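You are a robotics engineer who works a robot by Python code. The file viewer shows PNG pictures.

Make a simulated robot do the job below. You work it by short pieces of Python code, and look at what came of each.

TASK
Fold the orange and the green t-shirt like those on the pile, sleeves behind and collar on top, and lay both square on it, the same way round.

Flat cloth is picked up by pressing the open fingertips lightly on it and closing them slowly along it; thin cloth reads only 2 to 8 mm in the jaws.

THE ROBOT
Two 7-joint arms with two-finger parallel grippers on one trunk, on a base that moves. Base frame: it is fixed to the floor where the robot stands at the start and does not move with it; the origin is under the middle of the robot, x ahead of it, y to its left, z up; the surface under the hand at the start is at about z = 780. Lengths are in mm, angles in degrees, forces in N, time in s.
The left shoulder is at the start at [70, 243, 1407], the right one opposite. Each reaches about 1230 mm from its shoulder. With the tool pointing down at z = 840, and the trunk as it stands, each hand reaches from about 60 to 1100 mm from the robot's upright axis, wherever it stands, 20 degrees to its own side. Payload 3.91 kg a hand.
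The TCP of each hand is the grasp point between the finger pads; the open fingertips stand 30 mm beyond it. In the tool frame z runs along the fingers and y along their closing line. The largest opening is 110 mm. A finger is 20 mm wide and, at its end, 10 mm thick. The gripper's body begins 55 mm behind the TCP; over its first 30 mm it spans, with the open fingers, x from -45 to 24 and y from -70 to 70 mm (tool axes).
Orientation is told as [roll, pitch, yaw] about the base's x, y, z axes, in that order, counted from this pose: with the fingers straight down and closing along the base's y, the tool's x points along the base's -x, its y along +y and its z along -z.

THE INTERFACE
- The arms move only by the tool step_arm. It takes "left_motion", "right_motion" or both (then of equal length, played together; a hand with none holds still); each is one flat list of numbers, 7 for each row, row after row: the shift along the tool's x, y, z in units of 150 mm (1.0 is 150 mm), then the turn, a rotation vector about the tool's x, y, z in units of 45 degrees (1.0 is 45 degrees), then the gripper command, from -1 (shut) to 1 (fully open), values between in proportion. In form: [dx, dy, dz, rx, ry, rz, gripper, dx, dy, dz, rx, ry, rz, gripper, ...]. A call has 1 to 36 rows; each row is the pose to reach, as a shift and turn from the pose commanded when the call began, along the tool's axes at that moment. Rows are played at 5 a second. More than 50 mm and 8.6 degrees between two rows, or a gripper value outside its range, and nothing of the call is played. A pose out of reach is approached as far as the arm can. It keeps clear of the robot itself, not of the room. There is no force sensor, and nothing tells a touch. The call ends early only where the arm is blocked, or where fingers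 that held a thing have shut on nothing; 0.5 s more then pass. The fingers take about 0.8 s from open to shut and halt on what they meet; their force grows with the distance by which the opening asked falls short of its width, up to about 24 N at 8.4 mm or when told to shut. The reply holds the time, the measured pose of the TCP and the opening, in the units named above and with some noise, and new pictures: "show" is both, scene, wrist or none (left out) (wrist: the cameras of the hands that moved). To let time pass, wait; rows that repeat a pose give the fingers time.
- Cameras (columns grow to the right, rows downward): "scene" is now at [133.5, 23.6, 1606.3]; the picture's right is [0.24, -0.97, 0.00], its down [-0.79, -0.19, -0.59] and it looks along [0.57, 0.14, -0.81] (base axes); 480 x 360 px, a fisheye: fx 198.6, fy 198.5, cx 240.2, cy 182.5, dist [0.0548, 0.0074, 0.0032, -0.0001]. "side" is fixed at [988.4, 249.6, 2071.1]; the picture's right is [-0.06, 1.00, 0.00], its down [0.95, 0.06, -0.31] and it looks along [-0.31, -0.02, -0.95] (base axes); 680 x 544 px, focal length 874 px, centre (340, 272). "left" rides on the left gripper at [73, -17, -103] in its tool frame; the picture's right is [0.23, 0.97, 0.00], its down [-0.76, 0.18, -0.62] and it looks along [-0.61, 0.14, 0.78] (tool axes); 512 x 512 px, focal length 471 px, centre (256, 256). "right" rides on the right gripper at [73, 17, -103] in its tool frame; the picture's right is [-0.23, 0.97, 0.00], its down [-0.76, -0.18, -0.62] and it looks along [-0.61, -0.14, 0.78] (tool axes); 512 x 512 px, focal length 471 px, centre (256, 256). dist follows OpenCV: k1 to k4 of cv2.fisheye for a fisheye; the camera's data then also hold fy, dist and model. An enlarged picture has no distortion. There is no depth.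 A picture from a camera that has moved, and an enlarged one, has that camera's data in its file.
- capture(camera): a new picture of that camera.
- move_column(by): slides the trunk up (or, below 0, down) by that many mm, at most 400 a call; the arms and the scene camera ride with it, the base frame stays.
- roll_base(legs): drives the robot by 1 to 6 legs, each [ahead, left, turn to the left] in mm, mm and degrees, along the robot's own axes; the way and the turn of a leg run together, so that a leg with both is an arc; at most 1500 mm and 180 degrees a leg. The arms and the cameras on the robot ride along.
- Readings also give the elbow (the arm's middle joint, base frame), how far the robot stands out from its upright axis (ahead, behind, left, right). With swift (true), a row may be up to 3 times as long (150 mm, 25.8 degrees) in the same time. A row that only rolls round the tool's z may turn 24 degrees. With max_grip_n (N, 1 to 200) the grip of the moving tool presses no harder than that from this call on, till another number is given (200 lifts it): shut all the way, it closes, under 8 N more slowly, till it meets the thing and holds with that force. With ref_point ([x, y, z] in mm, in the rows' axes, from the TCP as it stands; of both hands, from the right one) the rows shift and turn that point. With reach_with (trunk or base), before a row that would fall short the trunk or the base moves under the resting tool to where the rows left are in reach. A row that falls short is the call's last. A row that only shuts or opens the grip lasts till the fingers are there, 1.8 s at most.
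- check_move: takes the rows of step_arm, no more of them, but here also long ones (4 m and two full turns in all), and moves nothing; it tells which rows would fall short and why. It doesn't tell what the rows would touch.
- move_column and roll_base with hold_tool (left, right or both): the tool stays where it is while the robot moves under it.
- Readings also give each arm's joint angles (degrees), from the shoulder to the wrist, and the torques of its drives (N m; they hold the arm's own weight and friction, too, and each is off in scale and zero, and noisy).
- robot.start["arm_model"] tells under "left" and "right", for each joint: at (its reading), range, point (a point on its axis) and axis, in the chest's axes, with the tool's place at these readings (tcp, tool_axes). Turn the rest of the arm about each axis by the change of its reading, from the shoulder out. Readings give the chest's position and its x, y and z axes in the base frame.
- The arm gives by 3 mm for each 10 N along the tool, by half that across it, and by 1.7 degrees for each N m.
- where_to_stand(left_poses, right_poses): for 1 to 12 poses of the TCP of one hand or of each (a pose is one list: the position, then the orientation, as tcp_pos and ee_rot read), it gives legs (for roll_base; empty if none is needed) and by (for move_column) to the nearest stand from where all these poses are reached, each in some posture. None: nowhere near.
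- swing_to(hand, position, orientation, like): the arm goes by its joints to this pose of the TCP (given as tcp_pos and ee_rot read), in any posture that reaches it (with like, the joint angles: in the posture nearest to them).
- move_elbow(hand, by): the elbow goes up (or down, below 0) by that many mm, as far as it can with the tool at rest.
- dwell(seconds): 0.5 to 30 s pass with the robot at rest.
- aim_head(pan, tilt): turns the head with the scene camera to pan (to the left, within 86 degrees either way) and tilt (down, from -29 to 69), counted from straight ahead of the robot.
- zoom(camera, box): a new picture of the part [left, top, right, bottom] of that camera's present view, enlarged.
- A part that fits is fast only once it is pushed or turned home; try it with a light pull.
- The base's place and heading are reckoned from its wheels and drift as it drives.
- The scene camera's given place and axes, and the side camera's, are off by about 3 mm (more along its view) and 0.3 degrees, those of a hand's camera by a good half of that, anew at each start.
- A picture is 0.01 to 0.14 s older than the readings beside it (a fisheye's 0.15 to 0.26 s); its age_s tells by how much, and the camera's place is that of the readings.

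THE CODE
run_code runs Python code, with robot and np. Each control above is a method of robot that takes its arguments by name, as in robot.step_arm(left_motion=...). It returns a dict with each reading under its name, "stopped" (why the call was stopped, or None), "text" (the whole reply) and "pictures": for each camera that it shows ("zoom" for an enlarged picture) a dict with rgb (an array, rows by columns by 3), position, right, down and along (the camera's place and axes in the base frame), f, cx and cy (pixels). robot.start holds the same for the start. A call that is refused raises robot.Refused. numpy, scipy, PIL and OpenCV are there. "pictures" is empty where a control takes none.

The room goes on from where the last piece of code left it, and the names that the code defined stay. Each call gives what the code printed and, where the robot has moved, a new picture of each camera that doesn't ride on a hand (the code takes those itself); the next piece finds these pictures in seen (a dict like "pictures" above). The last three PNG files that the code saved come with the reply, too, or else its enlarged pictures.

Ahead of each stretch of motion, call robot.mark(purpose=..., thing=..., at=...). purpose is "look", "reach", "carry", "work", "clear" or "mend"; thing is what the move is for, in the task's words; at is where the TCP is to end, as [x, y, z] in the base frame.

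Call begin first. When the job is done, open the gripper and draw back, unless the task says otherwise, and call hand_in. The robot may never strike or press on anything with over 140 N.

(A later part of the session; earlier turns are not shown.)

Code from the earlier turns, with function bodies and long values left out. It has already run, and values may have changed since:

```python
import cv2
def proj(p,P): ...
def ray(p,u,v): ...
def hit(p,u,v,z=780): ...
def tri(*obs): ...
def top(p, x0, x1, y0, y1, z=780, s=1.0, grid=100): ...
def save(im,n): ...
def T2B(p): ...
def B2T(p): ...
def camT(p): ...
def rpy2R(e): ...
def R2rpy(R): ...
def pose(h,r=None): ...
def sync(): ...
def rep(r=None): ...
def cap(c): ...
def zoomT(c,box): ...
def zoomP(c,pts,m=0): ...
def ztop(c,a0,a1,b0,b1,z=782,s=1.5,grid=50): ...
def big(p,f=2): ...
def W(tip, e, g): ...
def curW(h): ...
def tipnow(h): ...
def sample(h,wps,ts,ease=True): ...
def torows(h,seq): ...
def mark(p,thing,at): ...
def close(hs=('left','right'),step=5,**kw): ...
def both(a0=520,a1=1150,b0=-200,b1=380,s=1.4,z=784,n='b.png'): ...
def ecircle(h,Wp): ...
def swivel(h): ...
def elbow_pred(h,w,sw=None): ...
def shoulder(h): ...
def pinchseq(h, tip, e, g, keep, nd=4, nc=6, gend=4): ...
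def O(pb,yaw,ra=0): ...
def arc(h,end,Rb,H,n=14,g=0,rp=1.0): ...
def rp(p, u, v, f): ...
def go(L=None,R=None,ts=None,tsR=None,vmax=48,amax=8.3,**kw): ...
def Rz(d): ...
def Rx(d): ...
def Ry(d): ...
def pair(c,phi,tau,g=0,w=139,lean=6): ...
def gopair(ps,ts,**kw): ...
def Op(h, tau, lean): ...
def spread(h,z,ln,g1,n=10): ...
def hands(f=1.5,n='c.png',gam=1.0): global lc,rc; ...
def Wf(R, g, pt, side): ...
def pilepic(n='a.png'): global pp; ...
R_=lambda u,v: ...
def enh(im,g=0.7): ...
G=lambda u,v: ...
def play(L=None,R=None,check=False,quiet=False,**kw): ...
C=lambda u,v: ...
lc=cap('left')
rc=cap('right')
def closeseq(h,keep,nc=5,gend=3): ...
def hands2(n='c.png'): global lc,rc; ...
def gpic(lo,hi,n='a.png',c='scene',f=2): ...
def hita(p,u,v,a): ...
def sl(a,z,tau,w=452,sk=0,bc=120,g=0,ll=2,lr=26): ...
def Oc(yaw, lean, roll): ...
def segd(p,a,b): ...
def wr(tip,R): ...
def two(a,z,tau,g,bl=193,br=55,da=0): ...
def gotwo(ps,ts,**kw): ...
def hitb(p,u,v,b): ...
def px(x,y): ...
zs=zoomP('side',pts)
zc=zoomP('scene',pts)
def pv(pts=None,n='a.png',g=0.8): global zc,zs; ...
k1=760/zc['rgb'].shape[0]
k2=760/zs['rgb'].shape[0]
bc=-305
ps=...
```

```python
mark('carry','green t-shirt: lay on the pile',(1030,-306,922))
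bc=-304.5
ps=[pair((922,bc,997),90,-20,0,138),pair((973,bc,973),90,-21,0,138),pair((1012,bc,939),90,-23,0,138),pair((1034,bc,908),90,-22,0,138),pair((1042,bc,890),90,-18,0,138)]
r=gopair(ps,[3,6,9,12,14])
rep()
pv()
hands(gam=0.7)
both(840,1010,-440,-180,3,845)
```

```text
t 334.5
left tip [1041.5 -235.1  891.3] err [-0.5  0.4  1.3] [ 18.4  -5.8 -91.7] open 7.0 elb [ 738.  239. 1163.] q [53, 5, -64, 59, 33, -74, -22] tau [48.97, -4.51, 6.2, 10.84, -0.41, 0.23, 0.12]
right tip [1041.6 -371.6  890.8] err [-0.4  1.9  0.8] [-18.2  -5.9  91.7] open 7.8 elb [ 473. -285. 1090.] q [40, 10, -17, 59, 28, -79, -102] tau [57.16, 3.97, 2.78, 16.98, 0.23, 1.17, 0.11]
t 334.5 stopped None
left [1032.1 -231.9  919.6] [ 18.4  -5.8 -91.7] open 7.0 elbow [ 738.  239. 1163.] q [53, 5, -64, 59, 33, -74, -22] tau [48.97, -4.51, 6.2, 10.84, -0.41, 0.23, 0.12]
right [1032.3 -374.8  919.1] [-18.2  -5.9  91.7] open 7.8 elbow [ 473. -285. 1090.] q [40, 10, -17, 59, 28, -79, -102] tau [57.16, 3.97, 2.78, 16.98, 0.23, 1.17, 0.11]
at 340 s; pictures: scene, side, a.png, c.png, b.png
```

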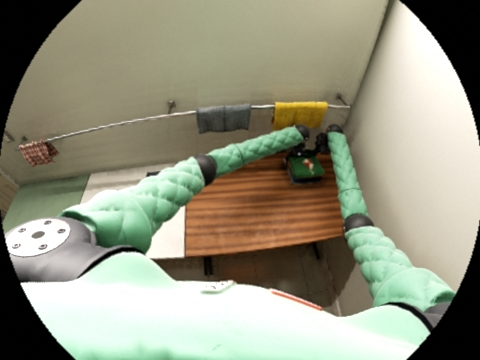

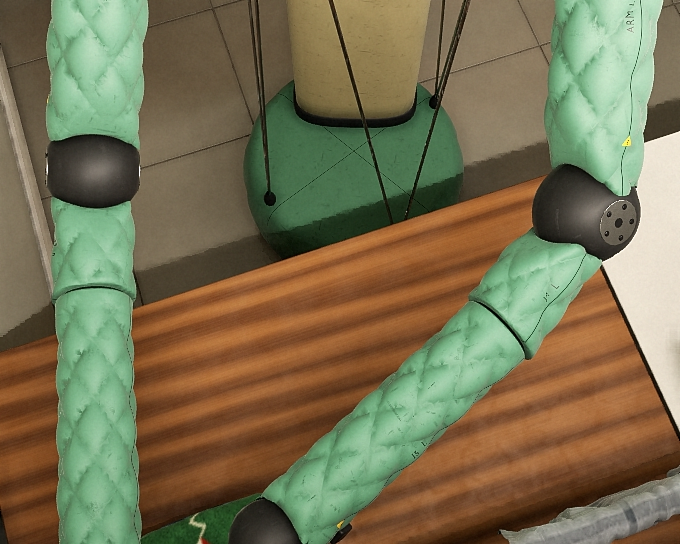

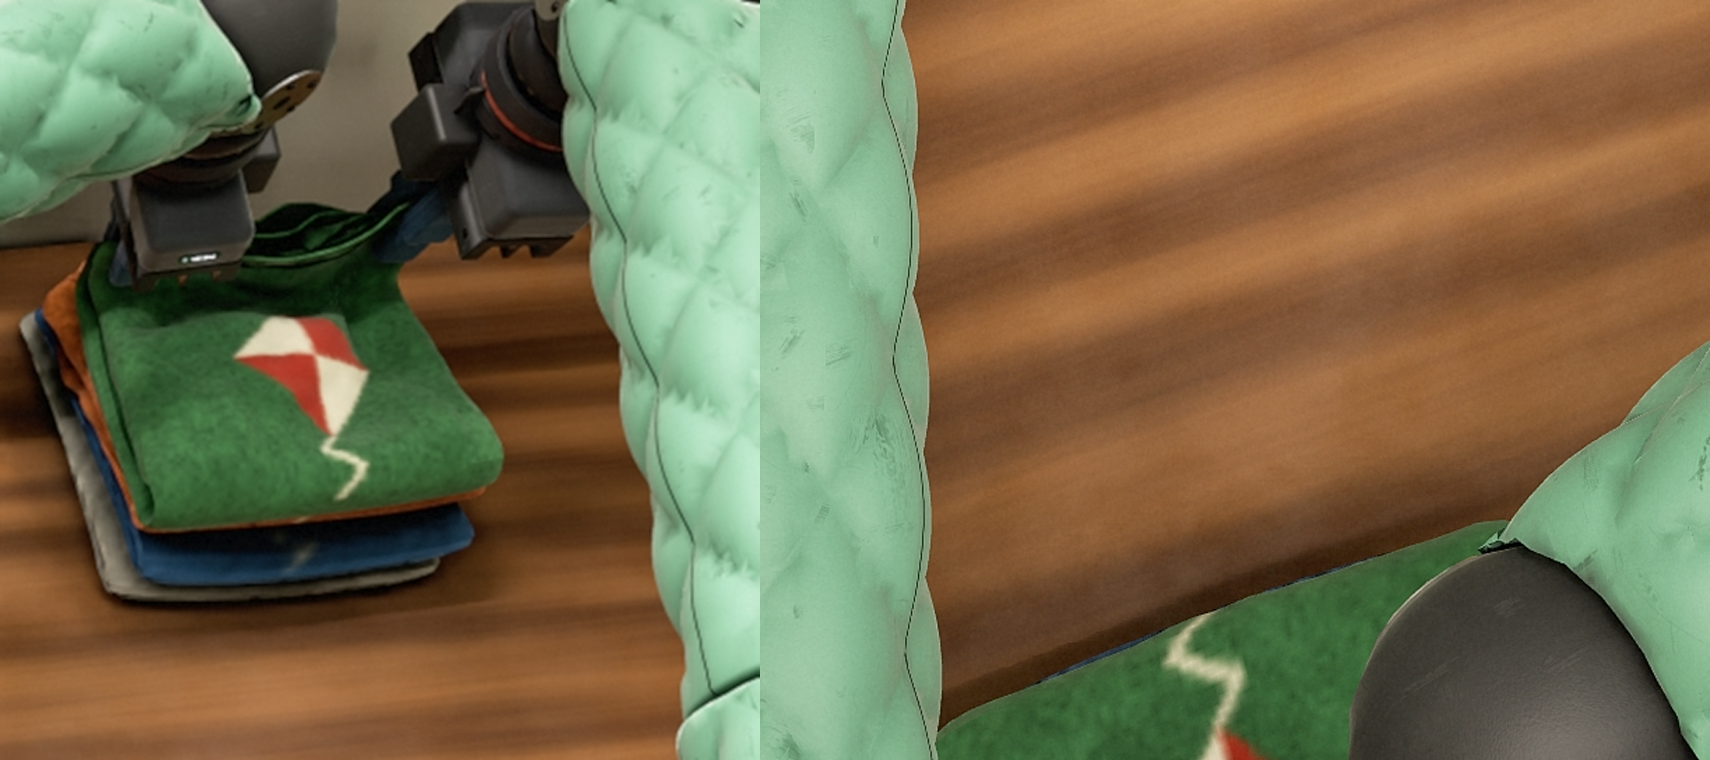

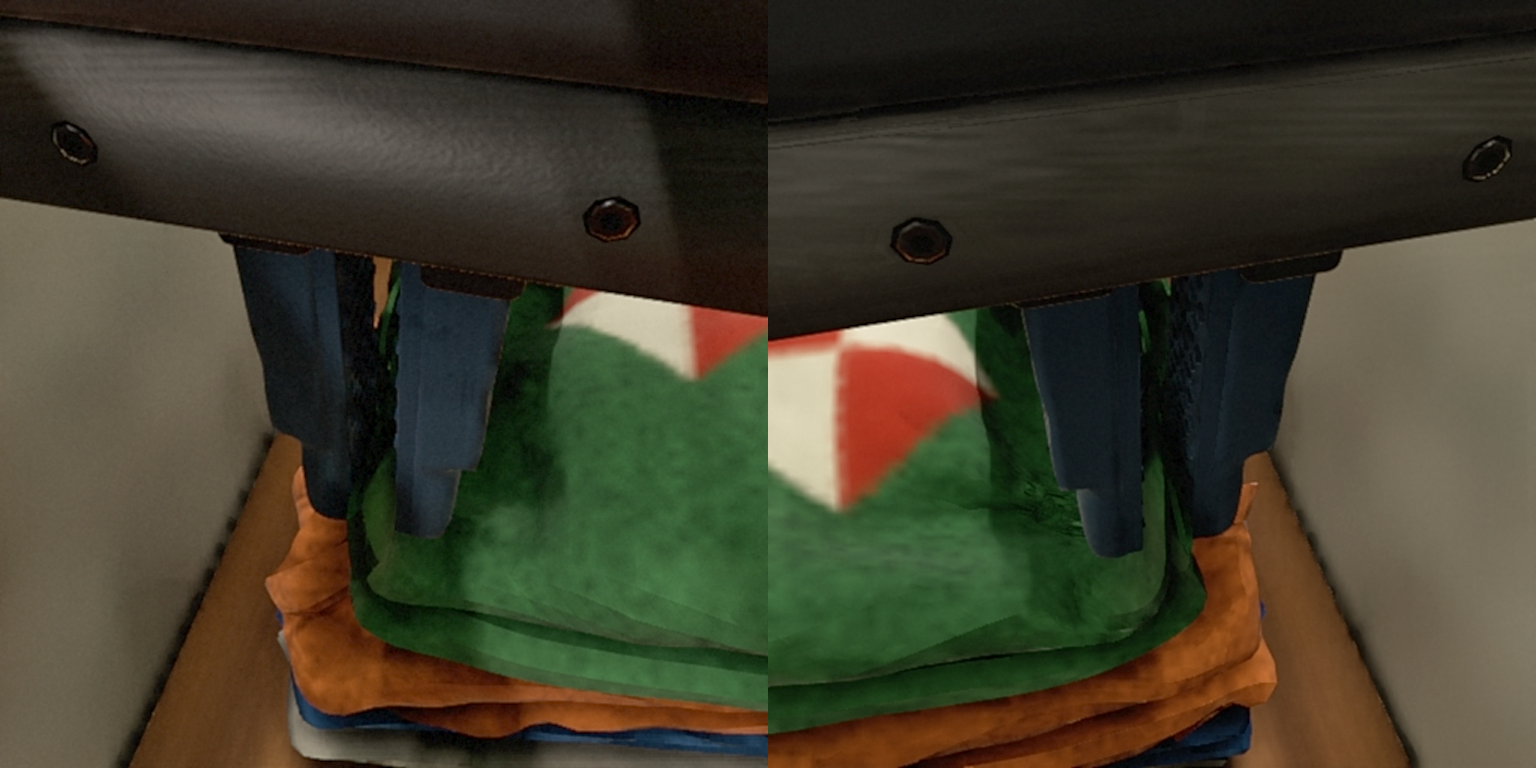

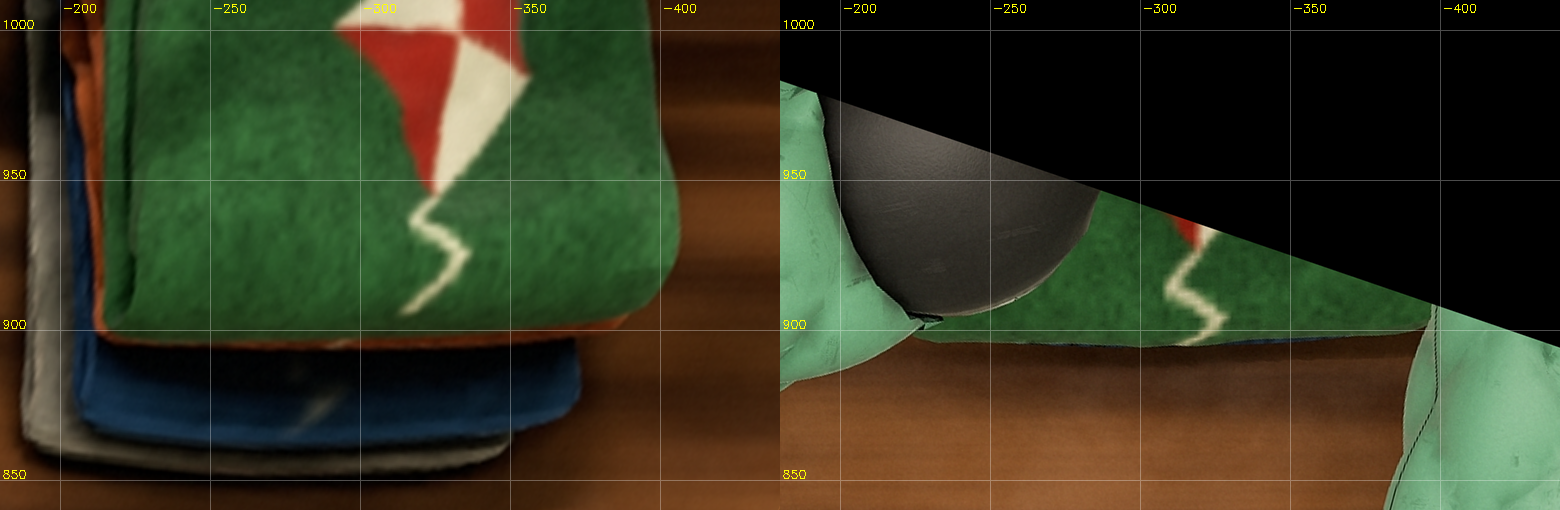

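```python
def prof(p,b,a0=960,a1=1150,z0=790,z1=950,s=4,g=0.6):
    A,Z=np.meshgrid(np.arange(a0,a1,1/s),np.arange(z1,z0,-1/s))
    uv=proj(p,np.stack([A,np.full_like(A,b),Z],-1)).astype(np.float32)
    im=cv2.remap(p['rgb'],uv[...,0]-.5,uv[...,1]-.5,cv2.INTER_CUBIC); im=np.ascontiguousarray((255*(im/255.)**g).astype(np.uint8)); o=im.copy()
    for a in range(a0,a1,20):
        c=int((a-a0)*s); cv2.line(o,(c,0),(c,im.shape[0]),(255,255,255),1)
        for q in (o,im): cv2.putText(q,str(a),(c+2,12),0,0.4,(255,255,0),1)
    for z in range(800,z1,20):
        r_=int((z1-z)*s); cv2.line(o,(0,r_),(im.shape[1],r_),(255,255,255),1)
        for q in (o,im): cv2.putText(q,str(z),(2,r_-2),0,0.4,(255,255,0),1)
    return cv2.addWeighted(im,0.75,o,0.25,0)
def profs(n='a.png'): save(np.hstack([prof(lc,-219),prof(rc,-389)]),n)
profs()
```

```text
at 340 s; pictures: a.png
```

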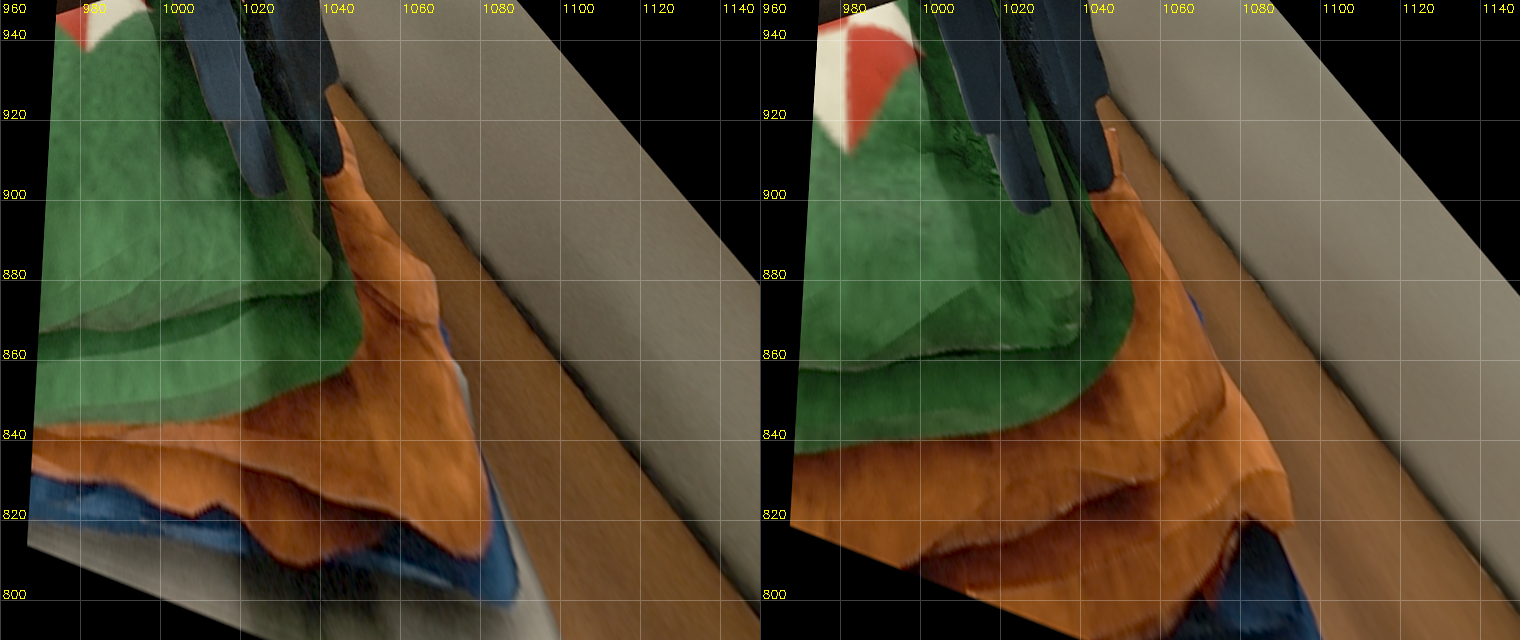

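```python
def inner(a,z,tau,g,b=None,w=138):
    t=np.radians(-tau); gg=max(g,7)
    return pair((a+gg/2*np.cos(t),bc if b is None else b,z+gg/2*np.sin(t)),90,tau,g,w)
mark('work','green t-shirt: lay collar end flat',(1081,-306,895))
ps=[inner(1038.5,890,-18,14),inner(1039,892,-19,44),inner(1044,895,-21,44),inner(1058,891,-25,44),inner(1071,880,-29,44),inner(1077,866,-31,44),inner(1077,855,-31,44)]
gopair(ps,[1,4,5,7,9,11,13],check=True)
r=gopair(ps,[1,4,5,7,9,11,13])
rep()
pv()
hands(gam=0.7)
profs('b.png')
```

```text
left rows 13 max step 7.7 mm 2.2 deg
right rows 13 max step 7.7 mm 2.2 deg
every row is in reach
t 344.0
left tip [1095.3 -234.6  867.9] err [-0.5  0.9  1.5] [ 31.3  -5.1 -93.1] open 43.9 elb [ 734.  224. 1166.] q [54, 4, -68, 52, 22, -63, -18] tau [49.67, -3.04, 5.94, 11.52, -0.51, 0.36, 0.16]
right tip [1095.3 -372.1  866.9] err [-0.6  1.4  0.6] [-31.1  -5.1  93.1] open 44.2 elb [ 488. -265. 1094.] q [41, 7, -14, 52, 29, -62, -109] tau [59.66, -0.98, 2.09, 16.8, 0.19, 1.35, -0.18]
t 344.0 stopped None
left [1079.9 -231.5  893.4] [ 31.3  -5.1 -93.1] open 43.9 elbow [ 734.  224. 1166.] q [54, 4, -68, 52, 22, -63, -18] tau [49.67, -3.04, 5.94, 11.52, -0.51, 0.36, 0.16]
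right [1079.9 -375.2  892.5] [-31.1  -5.1  93.1] open 44.2 elbow [ 488. -265. 1094.] q [41, 7, -14, 52, 29, -62, -109] tau [59.66, -0.98, 2.09, 16.8, 0.19, 1.35, -0.18]
at 344 s; pictures: scene, side, a.png, c.png, b.png
```

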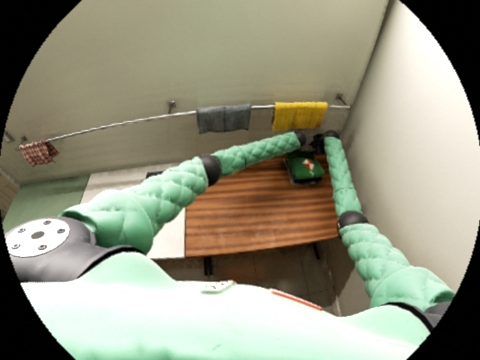

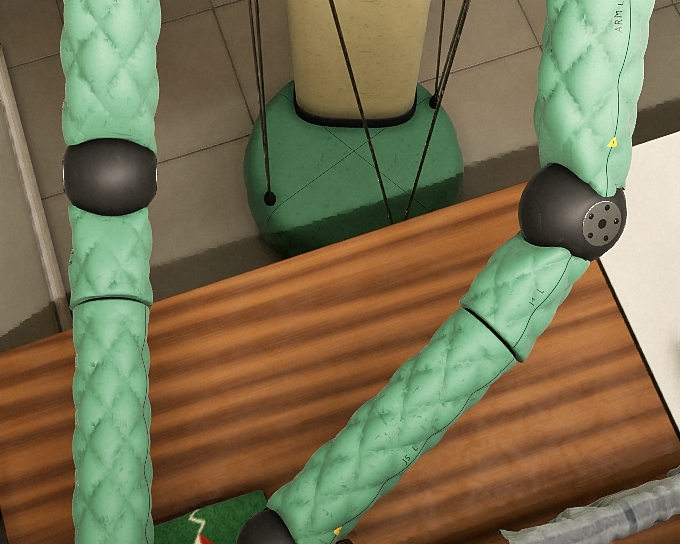

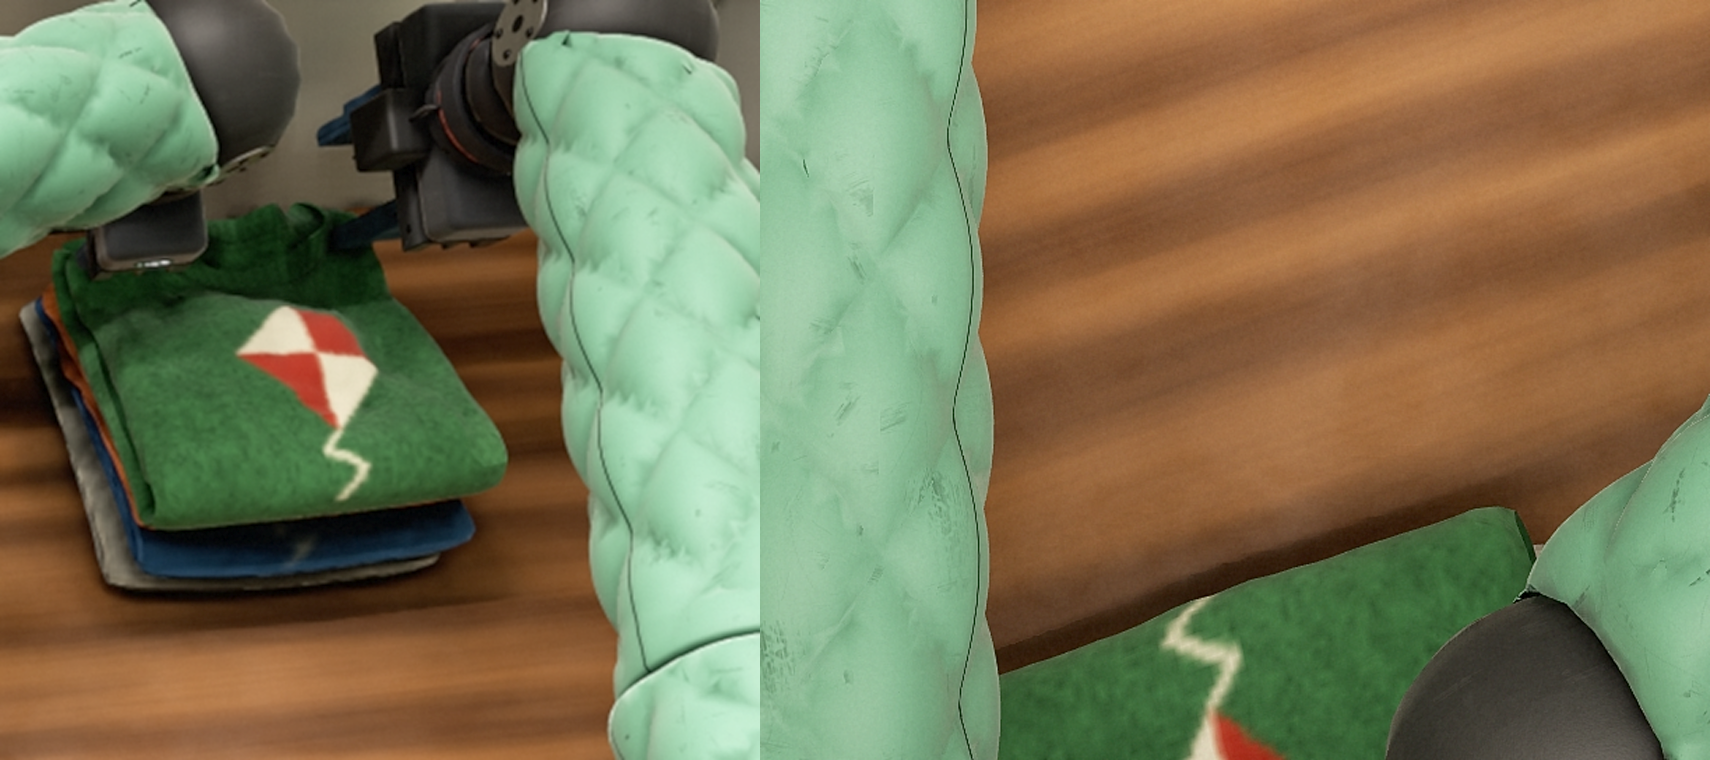

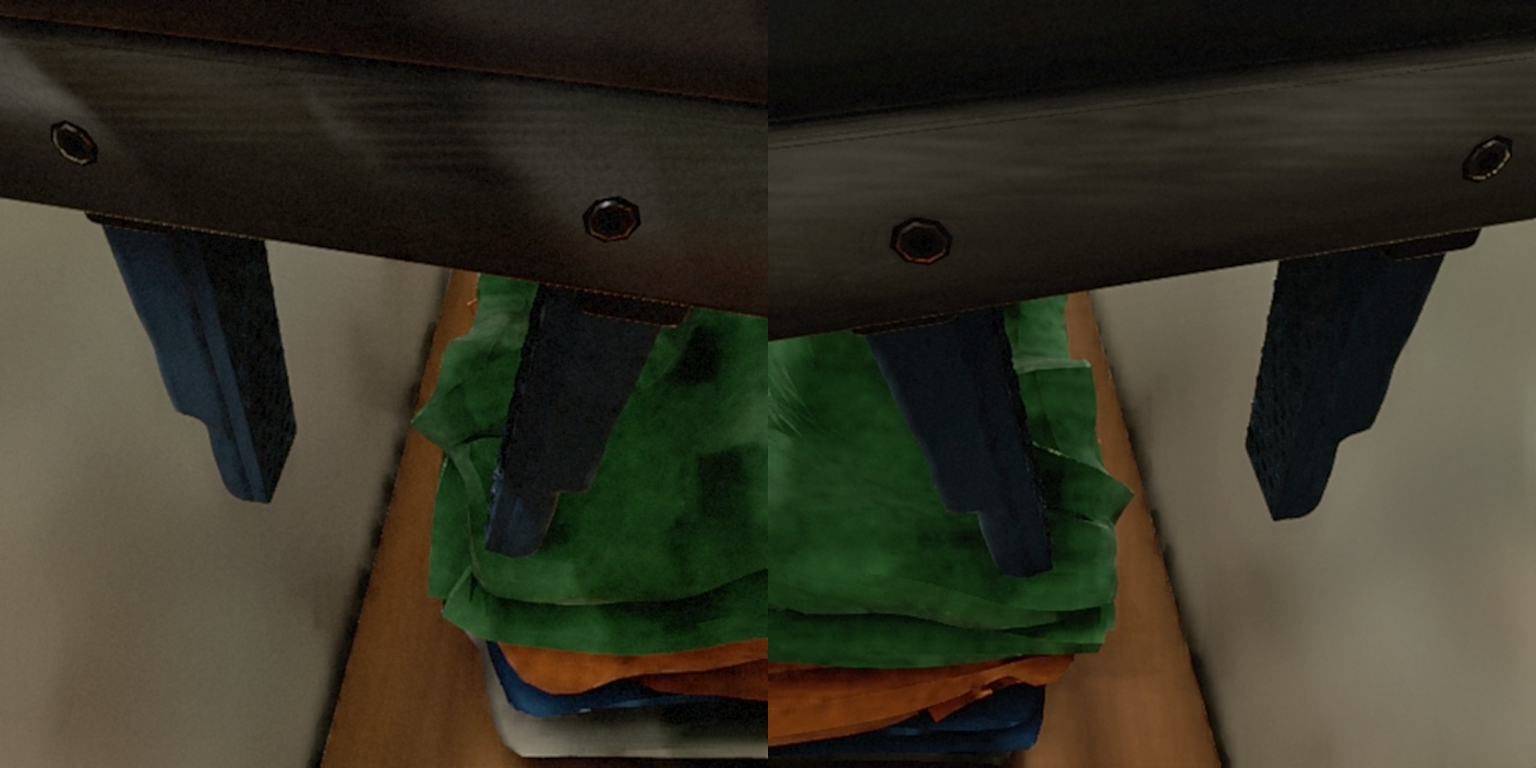

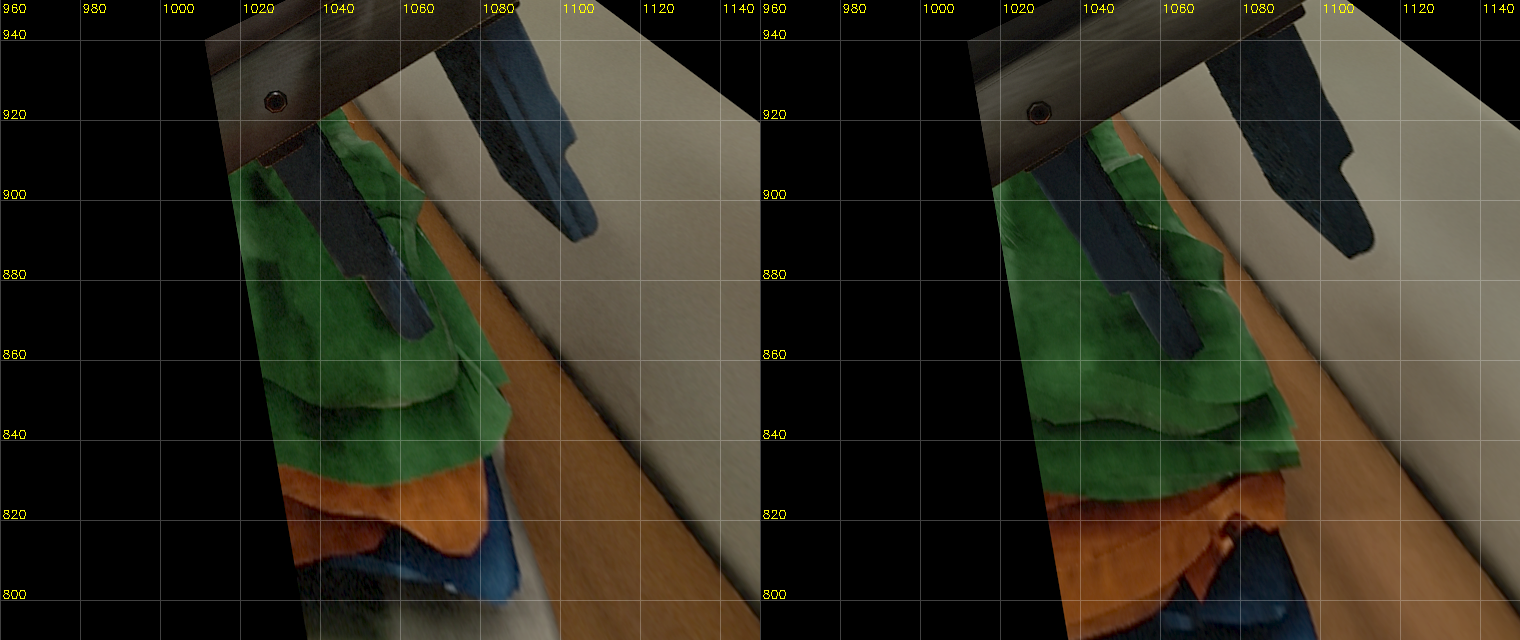

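```python
mark('clear','green t-shirt',(955,-306,1010))
ps=[pair((1086,bc,888),90,-31,44,138),pair((1045,bc,935),90,-30,50,150),pair((975,bc,985),90,-22,60,190)]
r=gopair(ps,[2,5,9])
rep()
pv()
hands(gam=0.7)
```

```text
t 346.4
left tip [ 974.4 -208.9  986.7] err [-0.6  0.6  1.7] [ 22.2  -5.5 -92.3] open 59.0 elb [ 751.  302. 1159.] q [52, 12, -65, 81, 30, -86, -14] tau [46.1, -0.28, 8.33, 9.24, -0.23, 0.01, 0.07]
right tip [ 974.3 -398.2  985.4] err [-0.7  1.3  0.4] [-22.   -5.7  92.2] open 59.0 elb [ 410. -317. 1063.] q [34, 15, -13, 79, 31, -89, -100] tau [53.84, 7.13, 4.55, 15.6, 0.32, 1.17, -0.01]
t 346.4 stopped None
left [ 963.2 -205.8 1014.3] [ 22.2  -5.5 -92.3] open 59.0 elbow [ 751.  302. 1159.] q [52, 12, -65, 81, 30, -86, -14] tau [46.1, -0.28, 8.33, 9.24, -0.23, 0.01, 0.07]
right [ 963.2 -401.4 1013.1] [-22.   -5.7  92.2] open 59.0 elbow [ 410. -317. 1063.] q [34, 15, -13, 79, 31, -89, -100] tau [53.84, 7.13, 4.55, 15.6, 0.32, 1.17, -0.01]
at 346 s; pictures: scene, side, a.png, c.png
```

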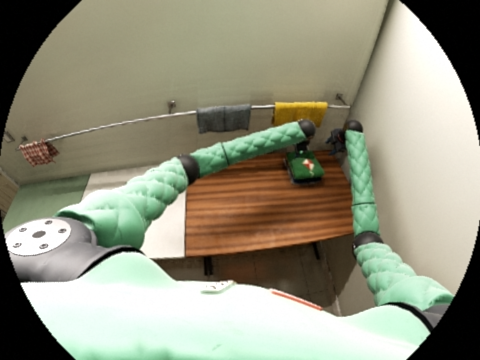

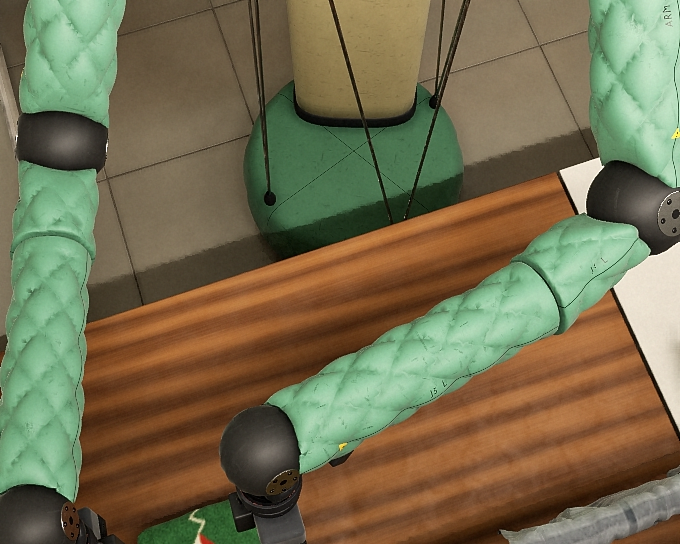

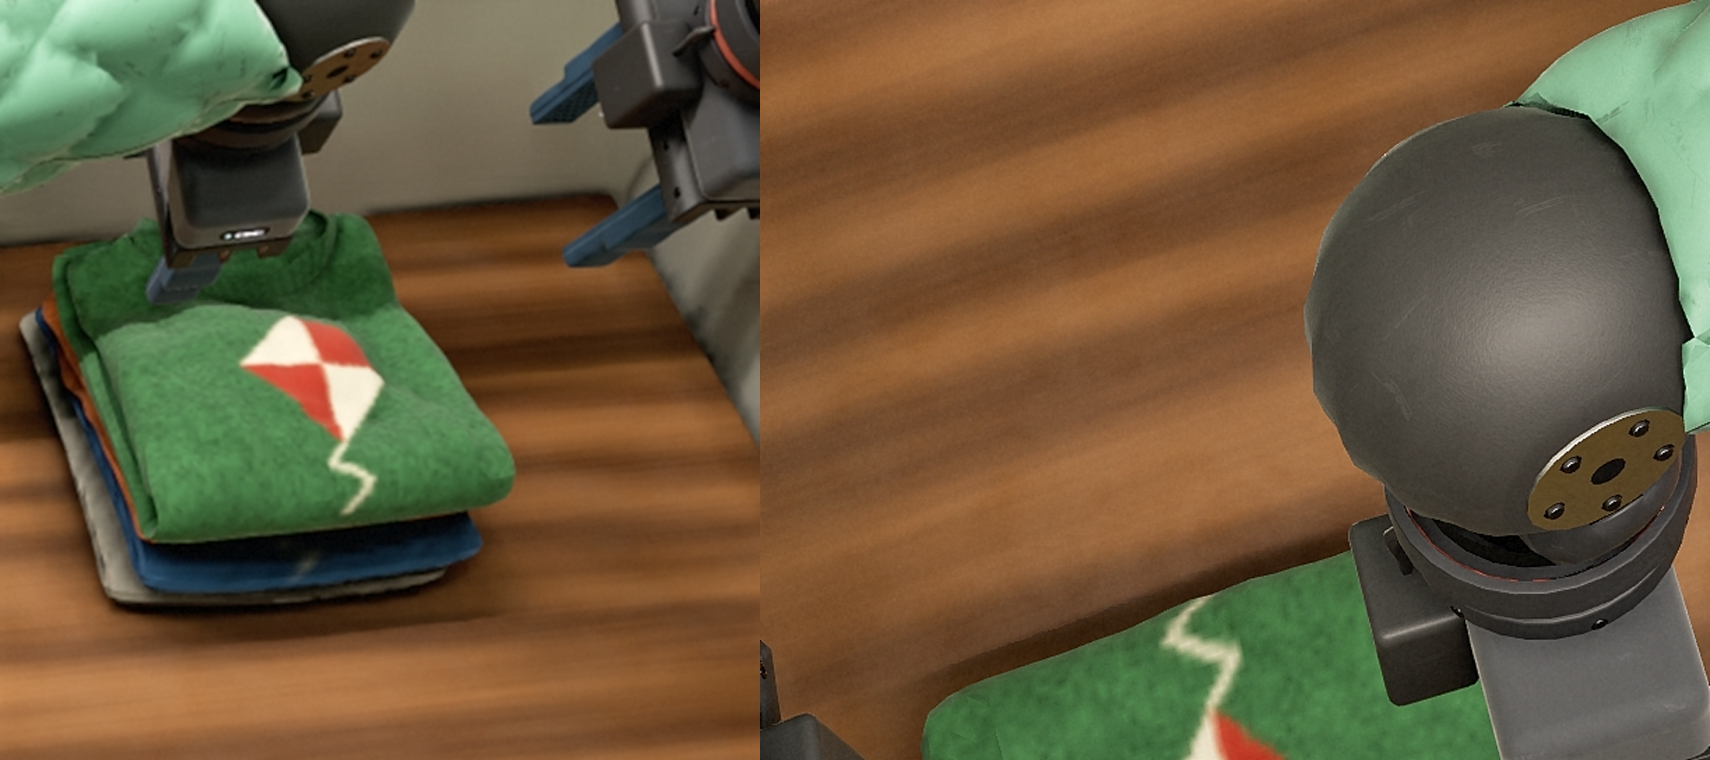

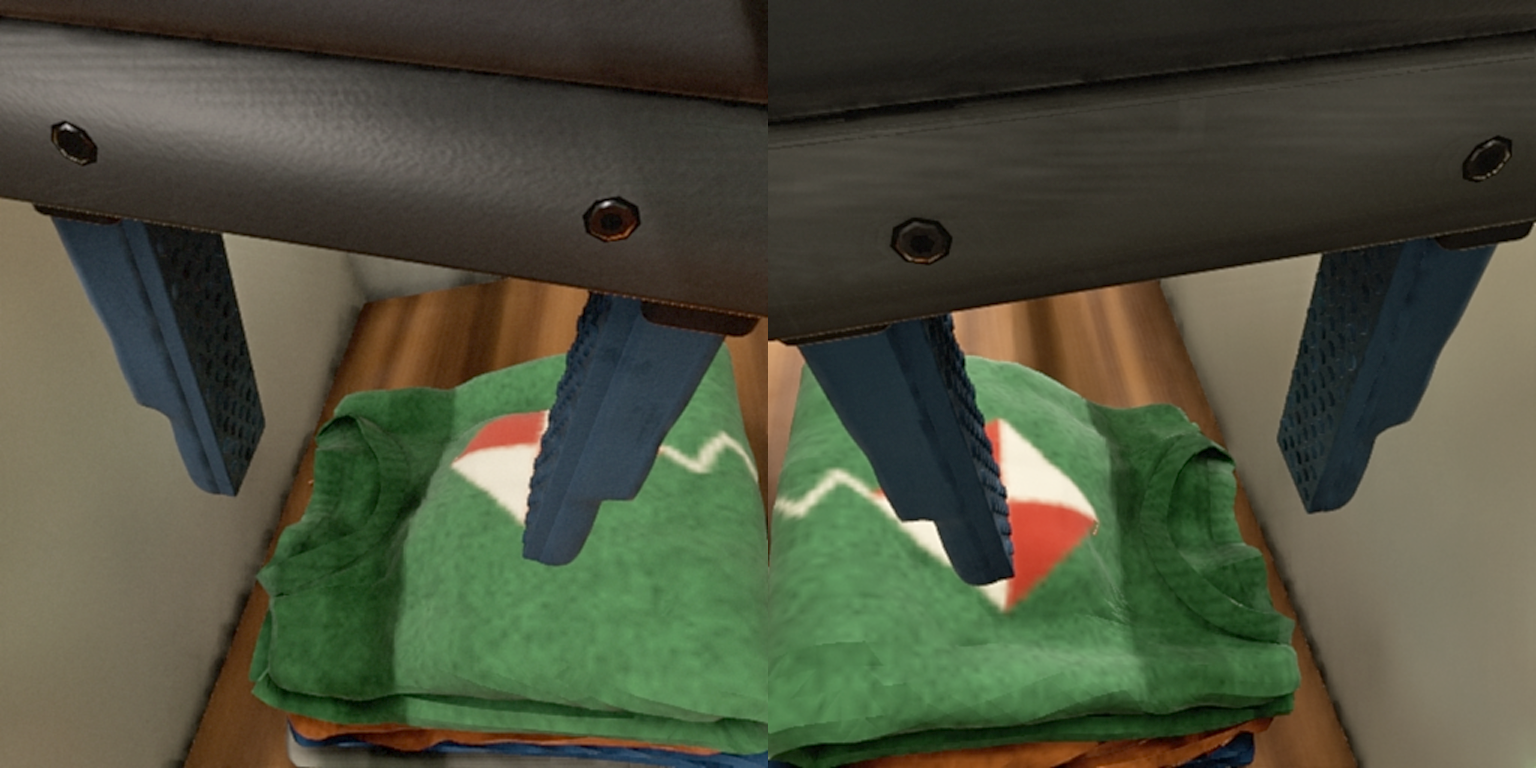

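```python
for nm,l,r_ in [('kite top',(452,466),(1093,521)),('collar L',(258,577),(1235,458)),('collar R',(325,425),(1292,620)),('neck front',(378,497),(1168,520)),('tail bend1',(706,470),(835,472)),('tail bend2',(723,436),(796,510)),('back notch',(303,517),(1238,541))]:
    X,e=tri(px(*l),px(*r_)); print(nm,np.round(X),np.round(e,1))
G=lambda im:(255*(im/255.)**0.7).astype(np.uint8)
save(G(np.hstack([top(lc,860,1150,-440,-180,852,3,50),top(rc,860,1150,-440,-180,852,3,50)])),'a.png')
both(840,1150,-450,-170,2.4,850)
```

```text
kite top [1012. -318.  869.] [0.8 0.8]
collar L [1100. -269.  858.] [0.5 0.5]
collar R [1095. -361.  860.] [0.5 0.5]
neck front [1050. -310.  860.] [0.3 0.3]
tail bend1 [ 912. -304.  876.] [0.8 0.8]
tail bend2 [ 903. -321.  876.] [1.1 1.1]
back notch [1095. -310.  846.] [1.4 1.4]
at 346 s; pictures: a.png, b.png
```

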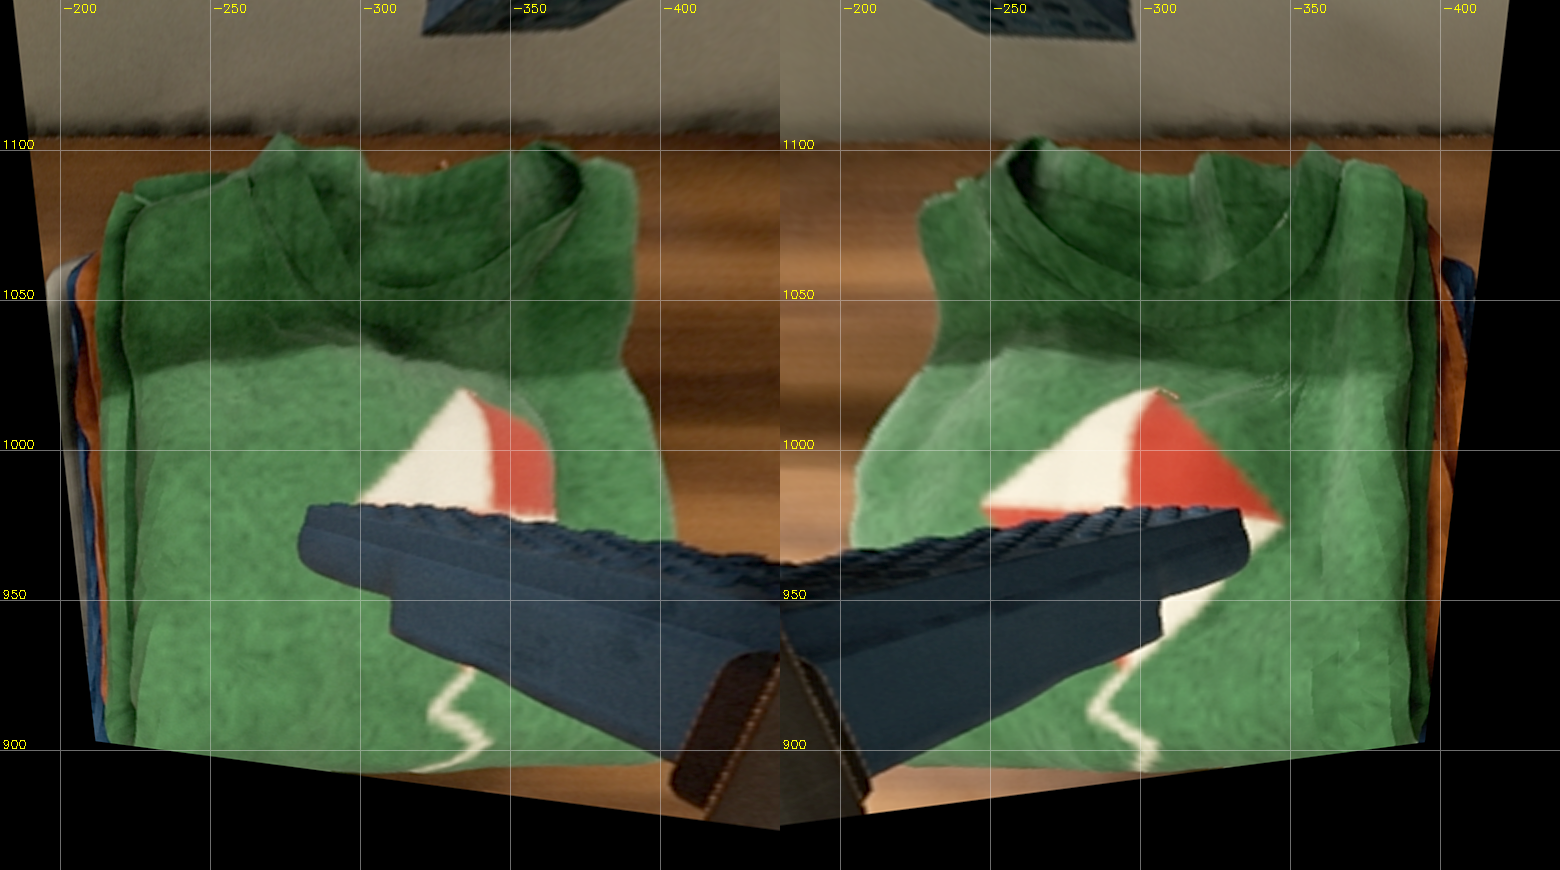

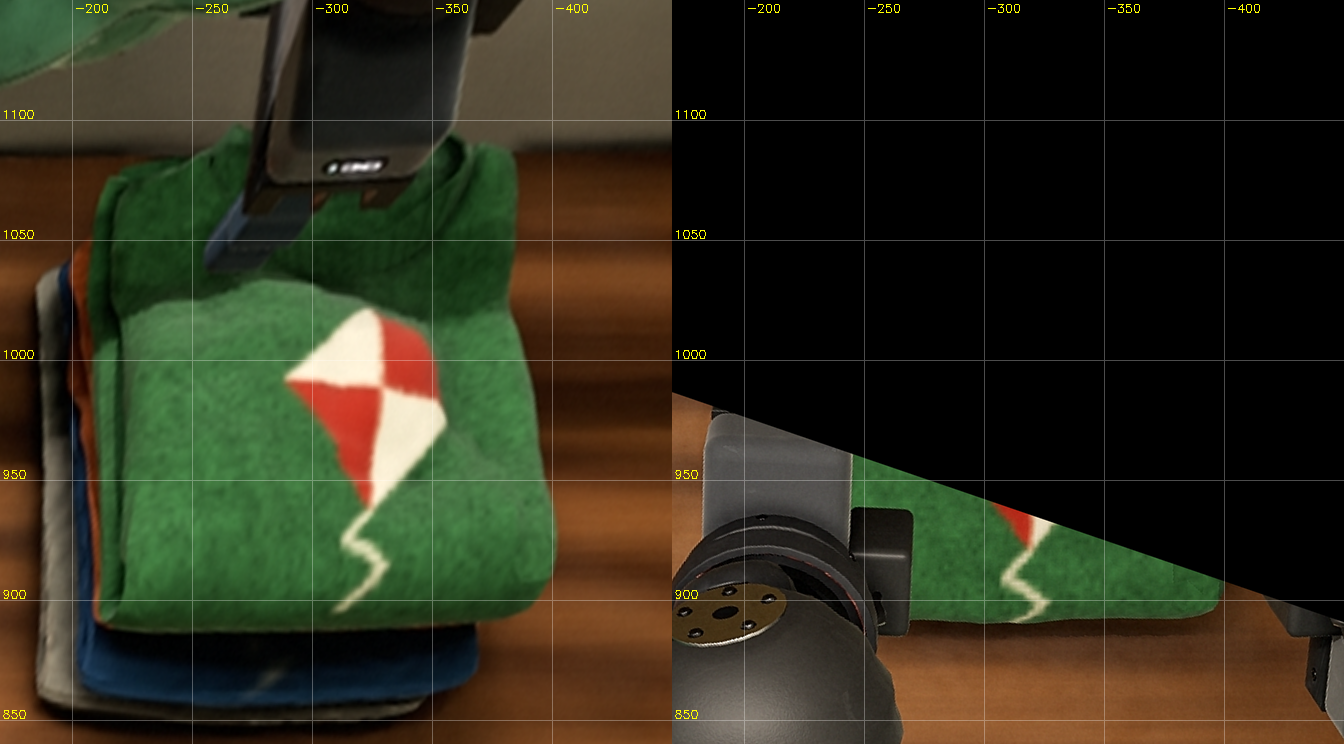

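```python
mark('work','green t-shirt: pat the pile flat',(952,-300,869))
ps=[pair((958,-301,925),90,-10,60,95,13),pair((955,-300,885),90,-6,60,74,15),pair((955,-300,840),90,-6,60,74,15),pair((955,-300,839),90,-6,60,74,15)]
gopair(ps,[4,6,10,12],check=True)
r=gopair(ps,[4,6,10,12])
pv(n='b.png'); hands(gam=0.7,n='d.png')
mark('clear','green t-shirt',(955,-306,1010))
ps=[pair((955,-300,890),90,-6,60,74,15),pair((960,-302,930),90,-11,60,105,12),pair((975,bc,985),90,-22,60,190)]
r=gopair(ps,[4,6,10])
rep()
hands(gam=0.7)
```

```text
left rows 12 max step 23.8 mm 4.6 deg
right rows 12 max step 25.2 mm 4.6 deg
every row is in reach
t 348.9
left tip [ 954.7 -262.3  840.9] err [-0.3  0.7  1.9] [  6.5 -14.9 -91.7] open 59.0 elb [ 703.  247. 1117.] q [47, 4, -61, 62, 41, -70, -24] tau [44.97, -4.09, 5.51, 12.19, -0.22, 0.1, 0.25]
right tip [ 955.  -335.8  840.4] err [-0.   1.2  1.4] [ -6.2 -14.8  91.8] open 59.0 elb [ 434. -281. 1060.] q [35, 11, -16, 63, 34, -91, -101] tau [51.86, 1.65, 5.15, 14.73, 0.25, 0.9, 0.13]
t 353.6
left tip [ 974.7 -208.9  986.3] err [-0.3  0.6  1.3] [ 22.2  -5.7 -92.1] open 59.0 elb [ 752.  302. 1160.] q [52, 12, -65, 81, 30, -86, -13] tau [45.79, -3.16, 10.39, 8.63, -0.28, -0.03, 0.27]
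right tip [ 975.1 -398.5  986.3] err [0.1 1.  1.3] [-22.   -5.6  92.3] open 59.0 elb [ 411. -317. 1064.] q [34, 15, -13, 79, 31, -89, -100] tau [52.05, 6.73, 5.97, 14.83, 0.13, 1.07, -0.18]
t 353.6 stopped None
left [ 963.5 -205.8 1013.9] [ 22.2  -5.7 -92.1] open 59.0 elbow [ 752.  302. 1160.] q [52, 12, -65, 81, 30, -86, -13] tau [45.79, -3.16, 10.39, 8.63, -0.28, -0.03, 0.27]
right [ 964.  -401.7 1014. ] [-22.   -5.6  92.3] open 59.0 elbow [ 411. -317. 1064.] q [34, 15, -13, 79, 31, -89, -100] tau [52.05, 6.73, 5.97, 14.83, 0.13, 1.07, -0.18]
at 354 s; pictures: scene, side, b.png, d.png, c.png
```

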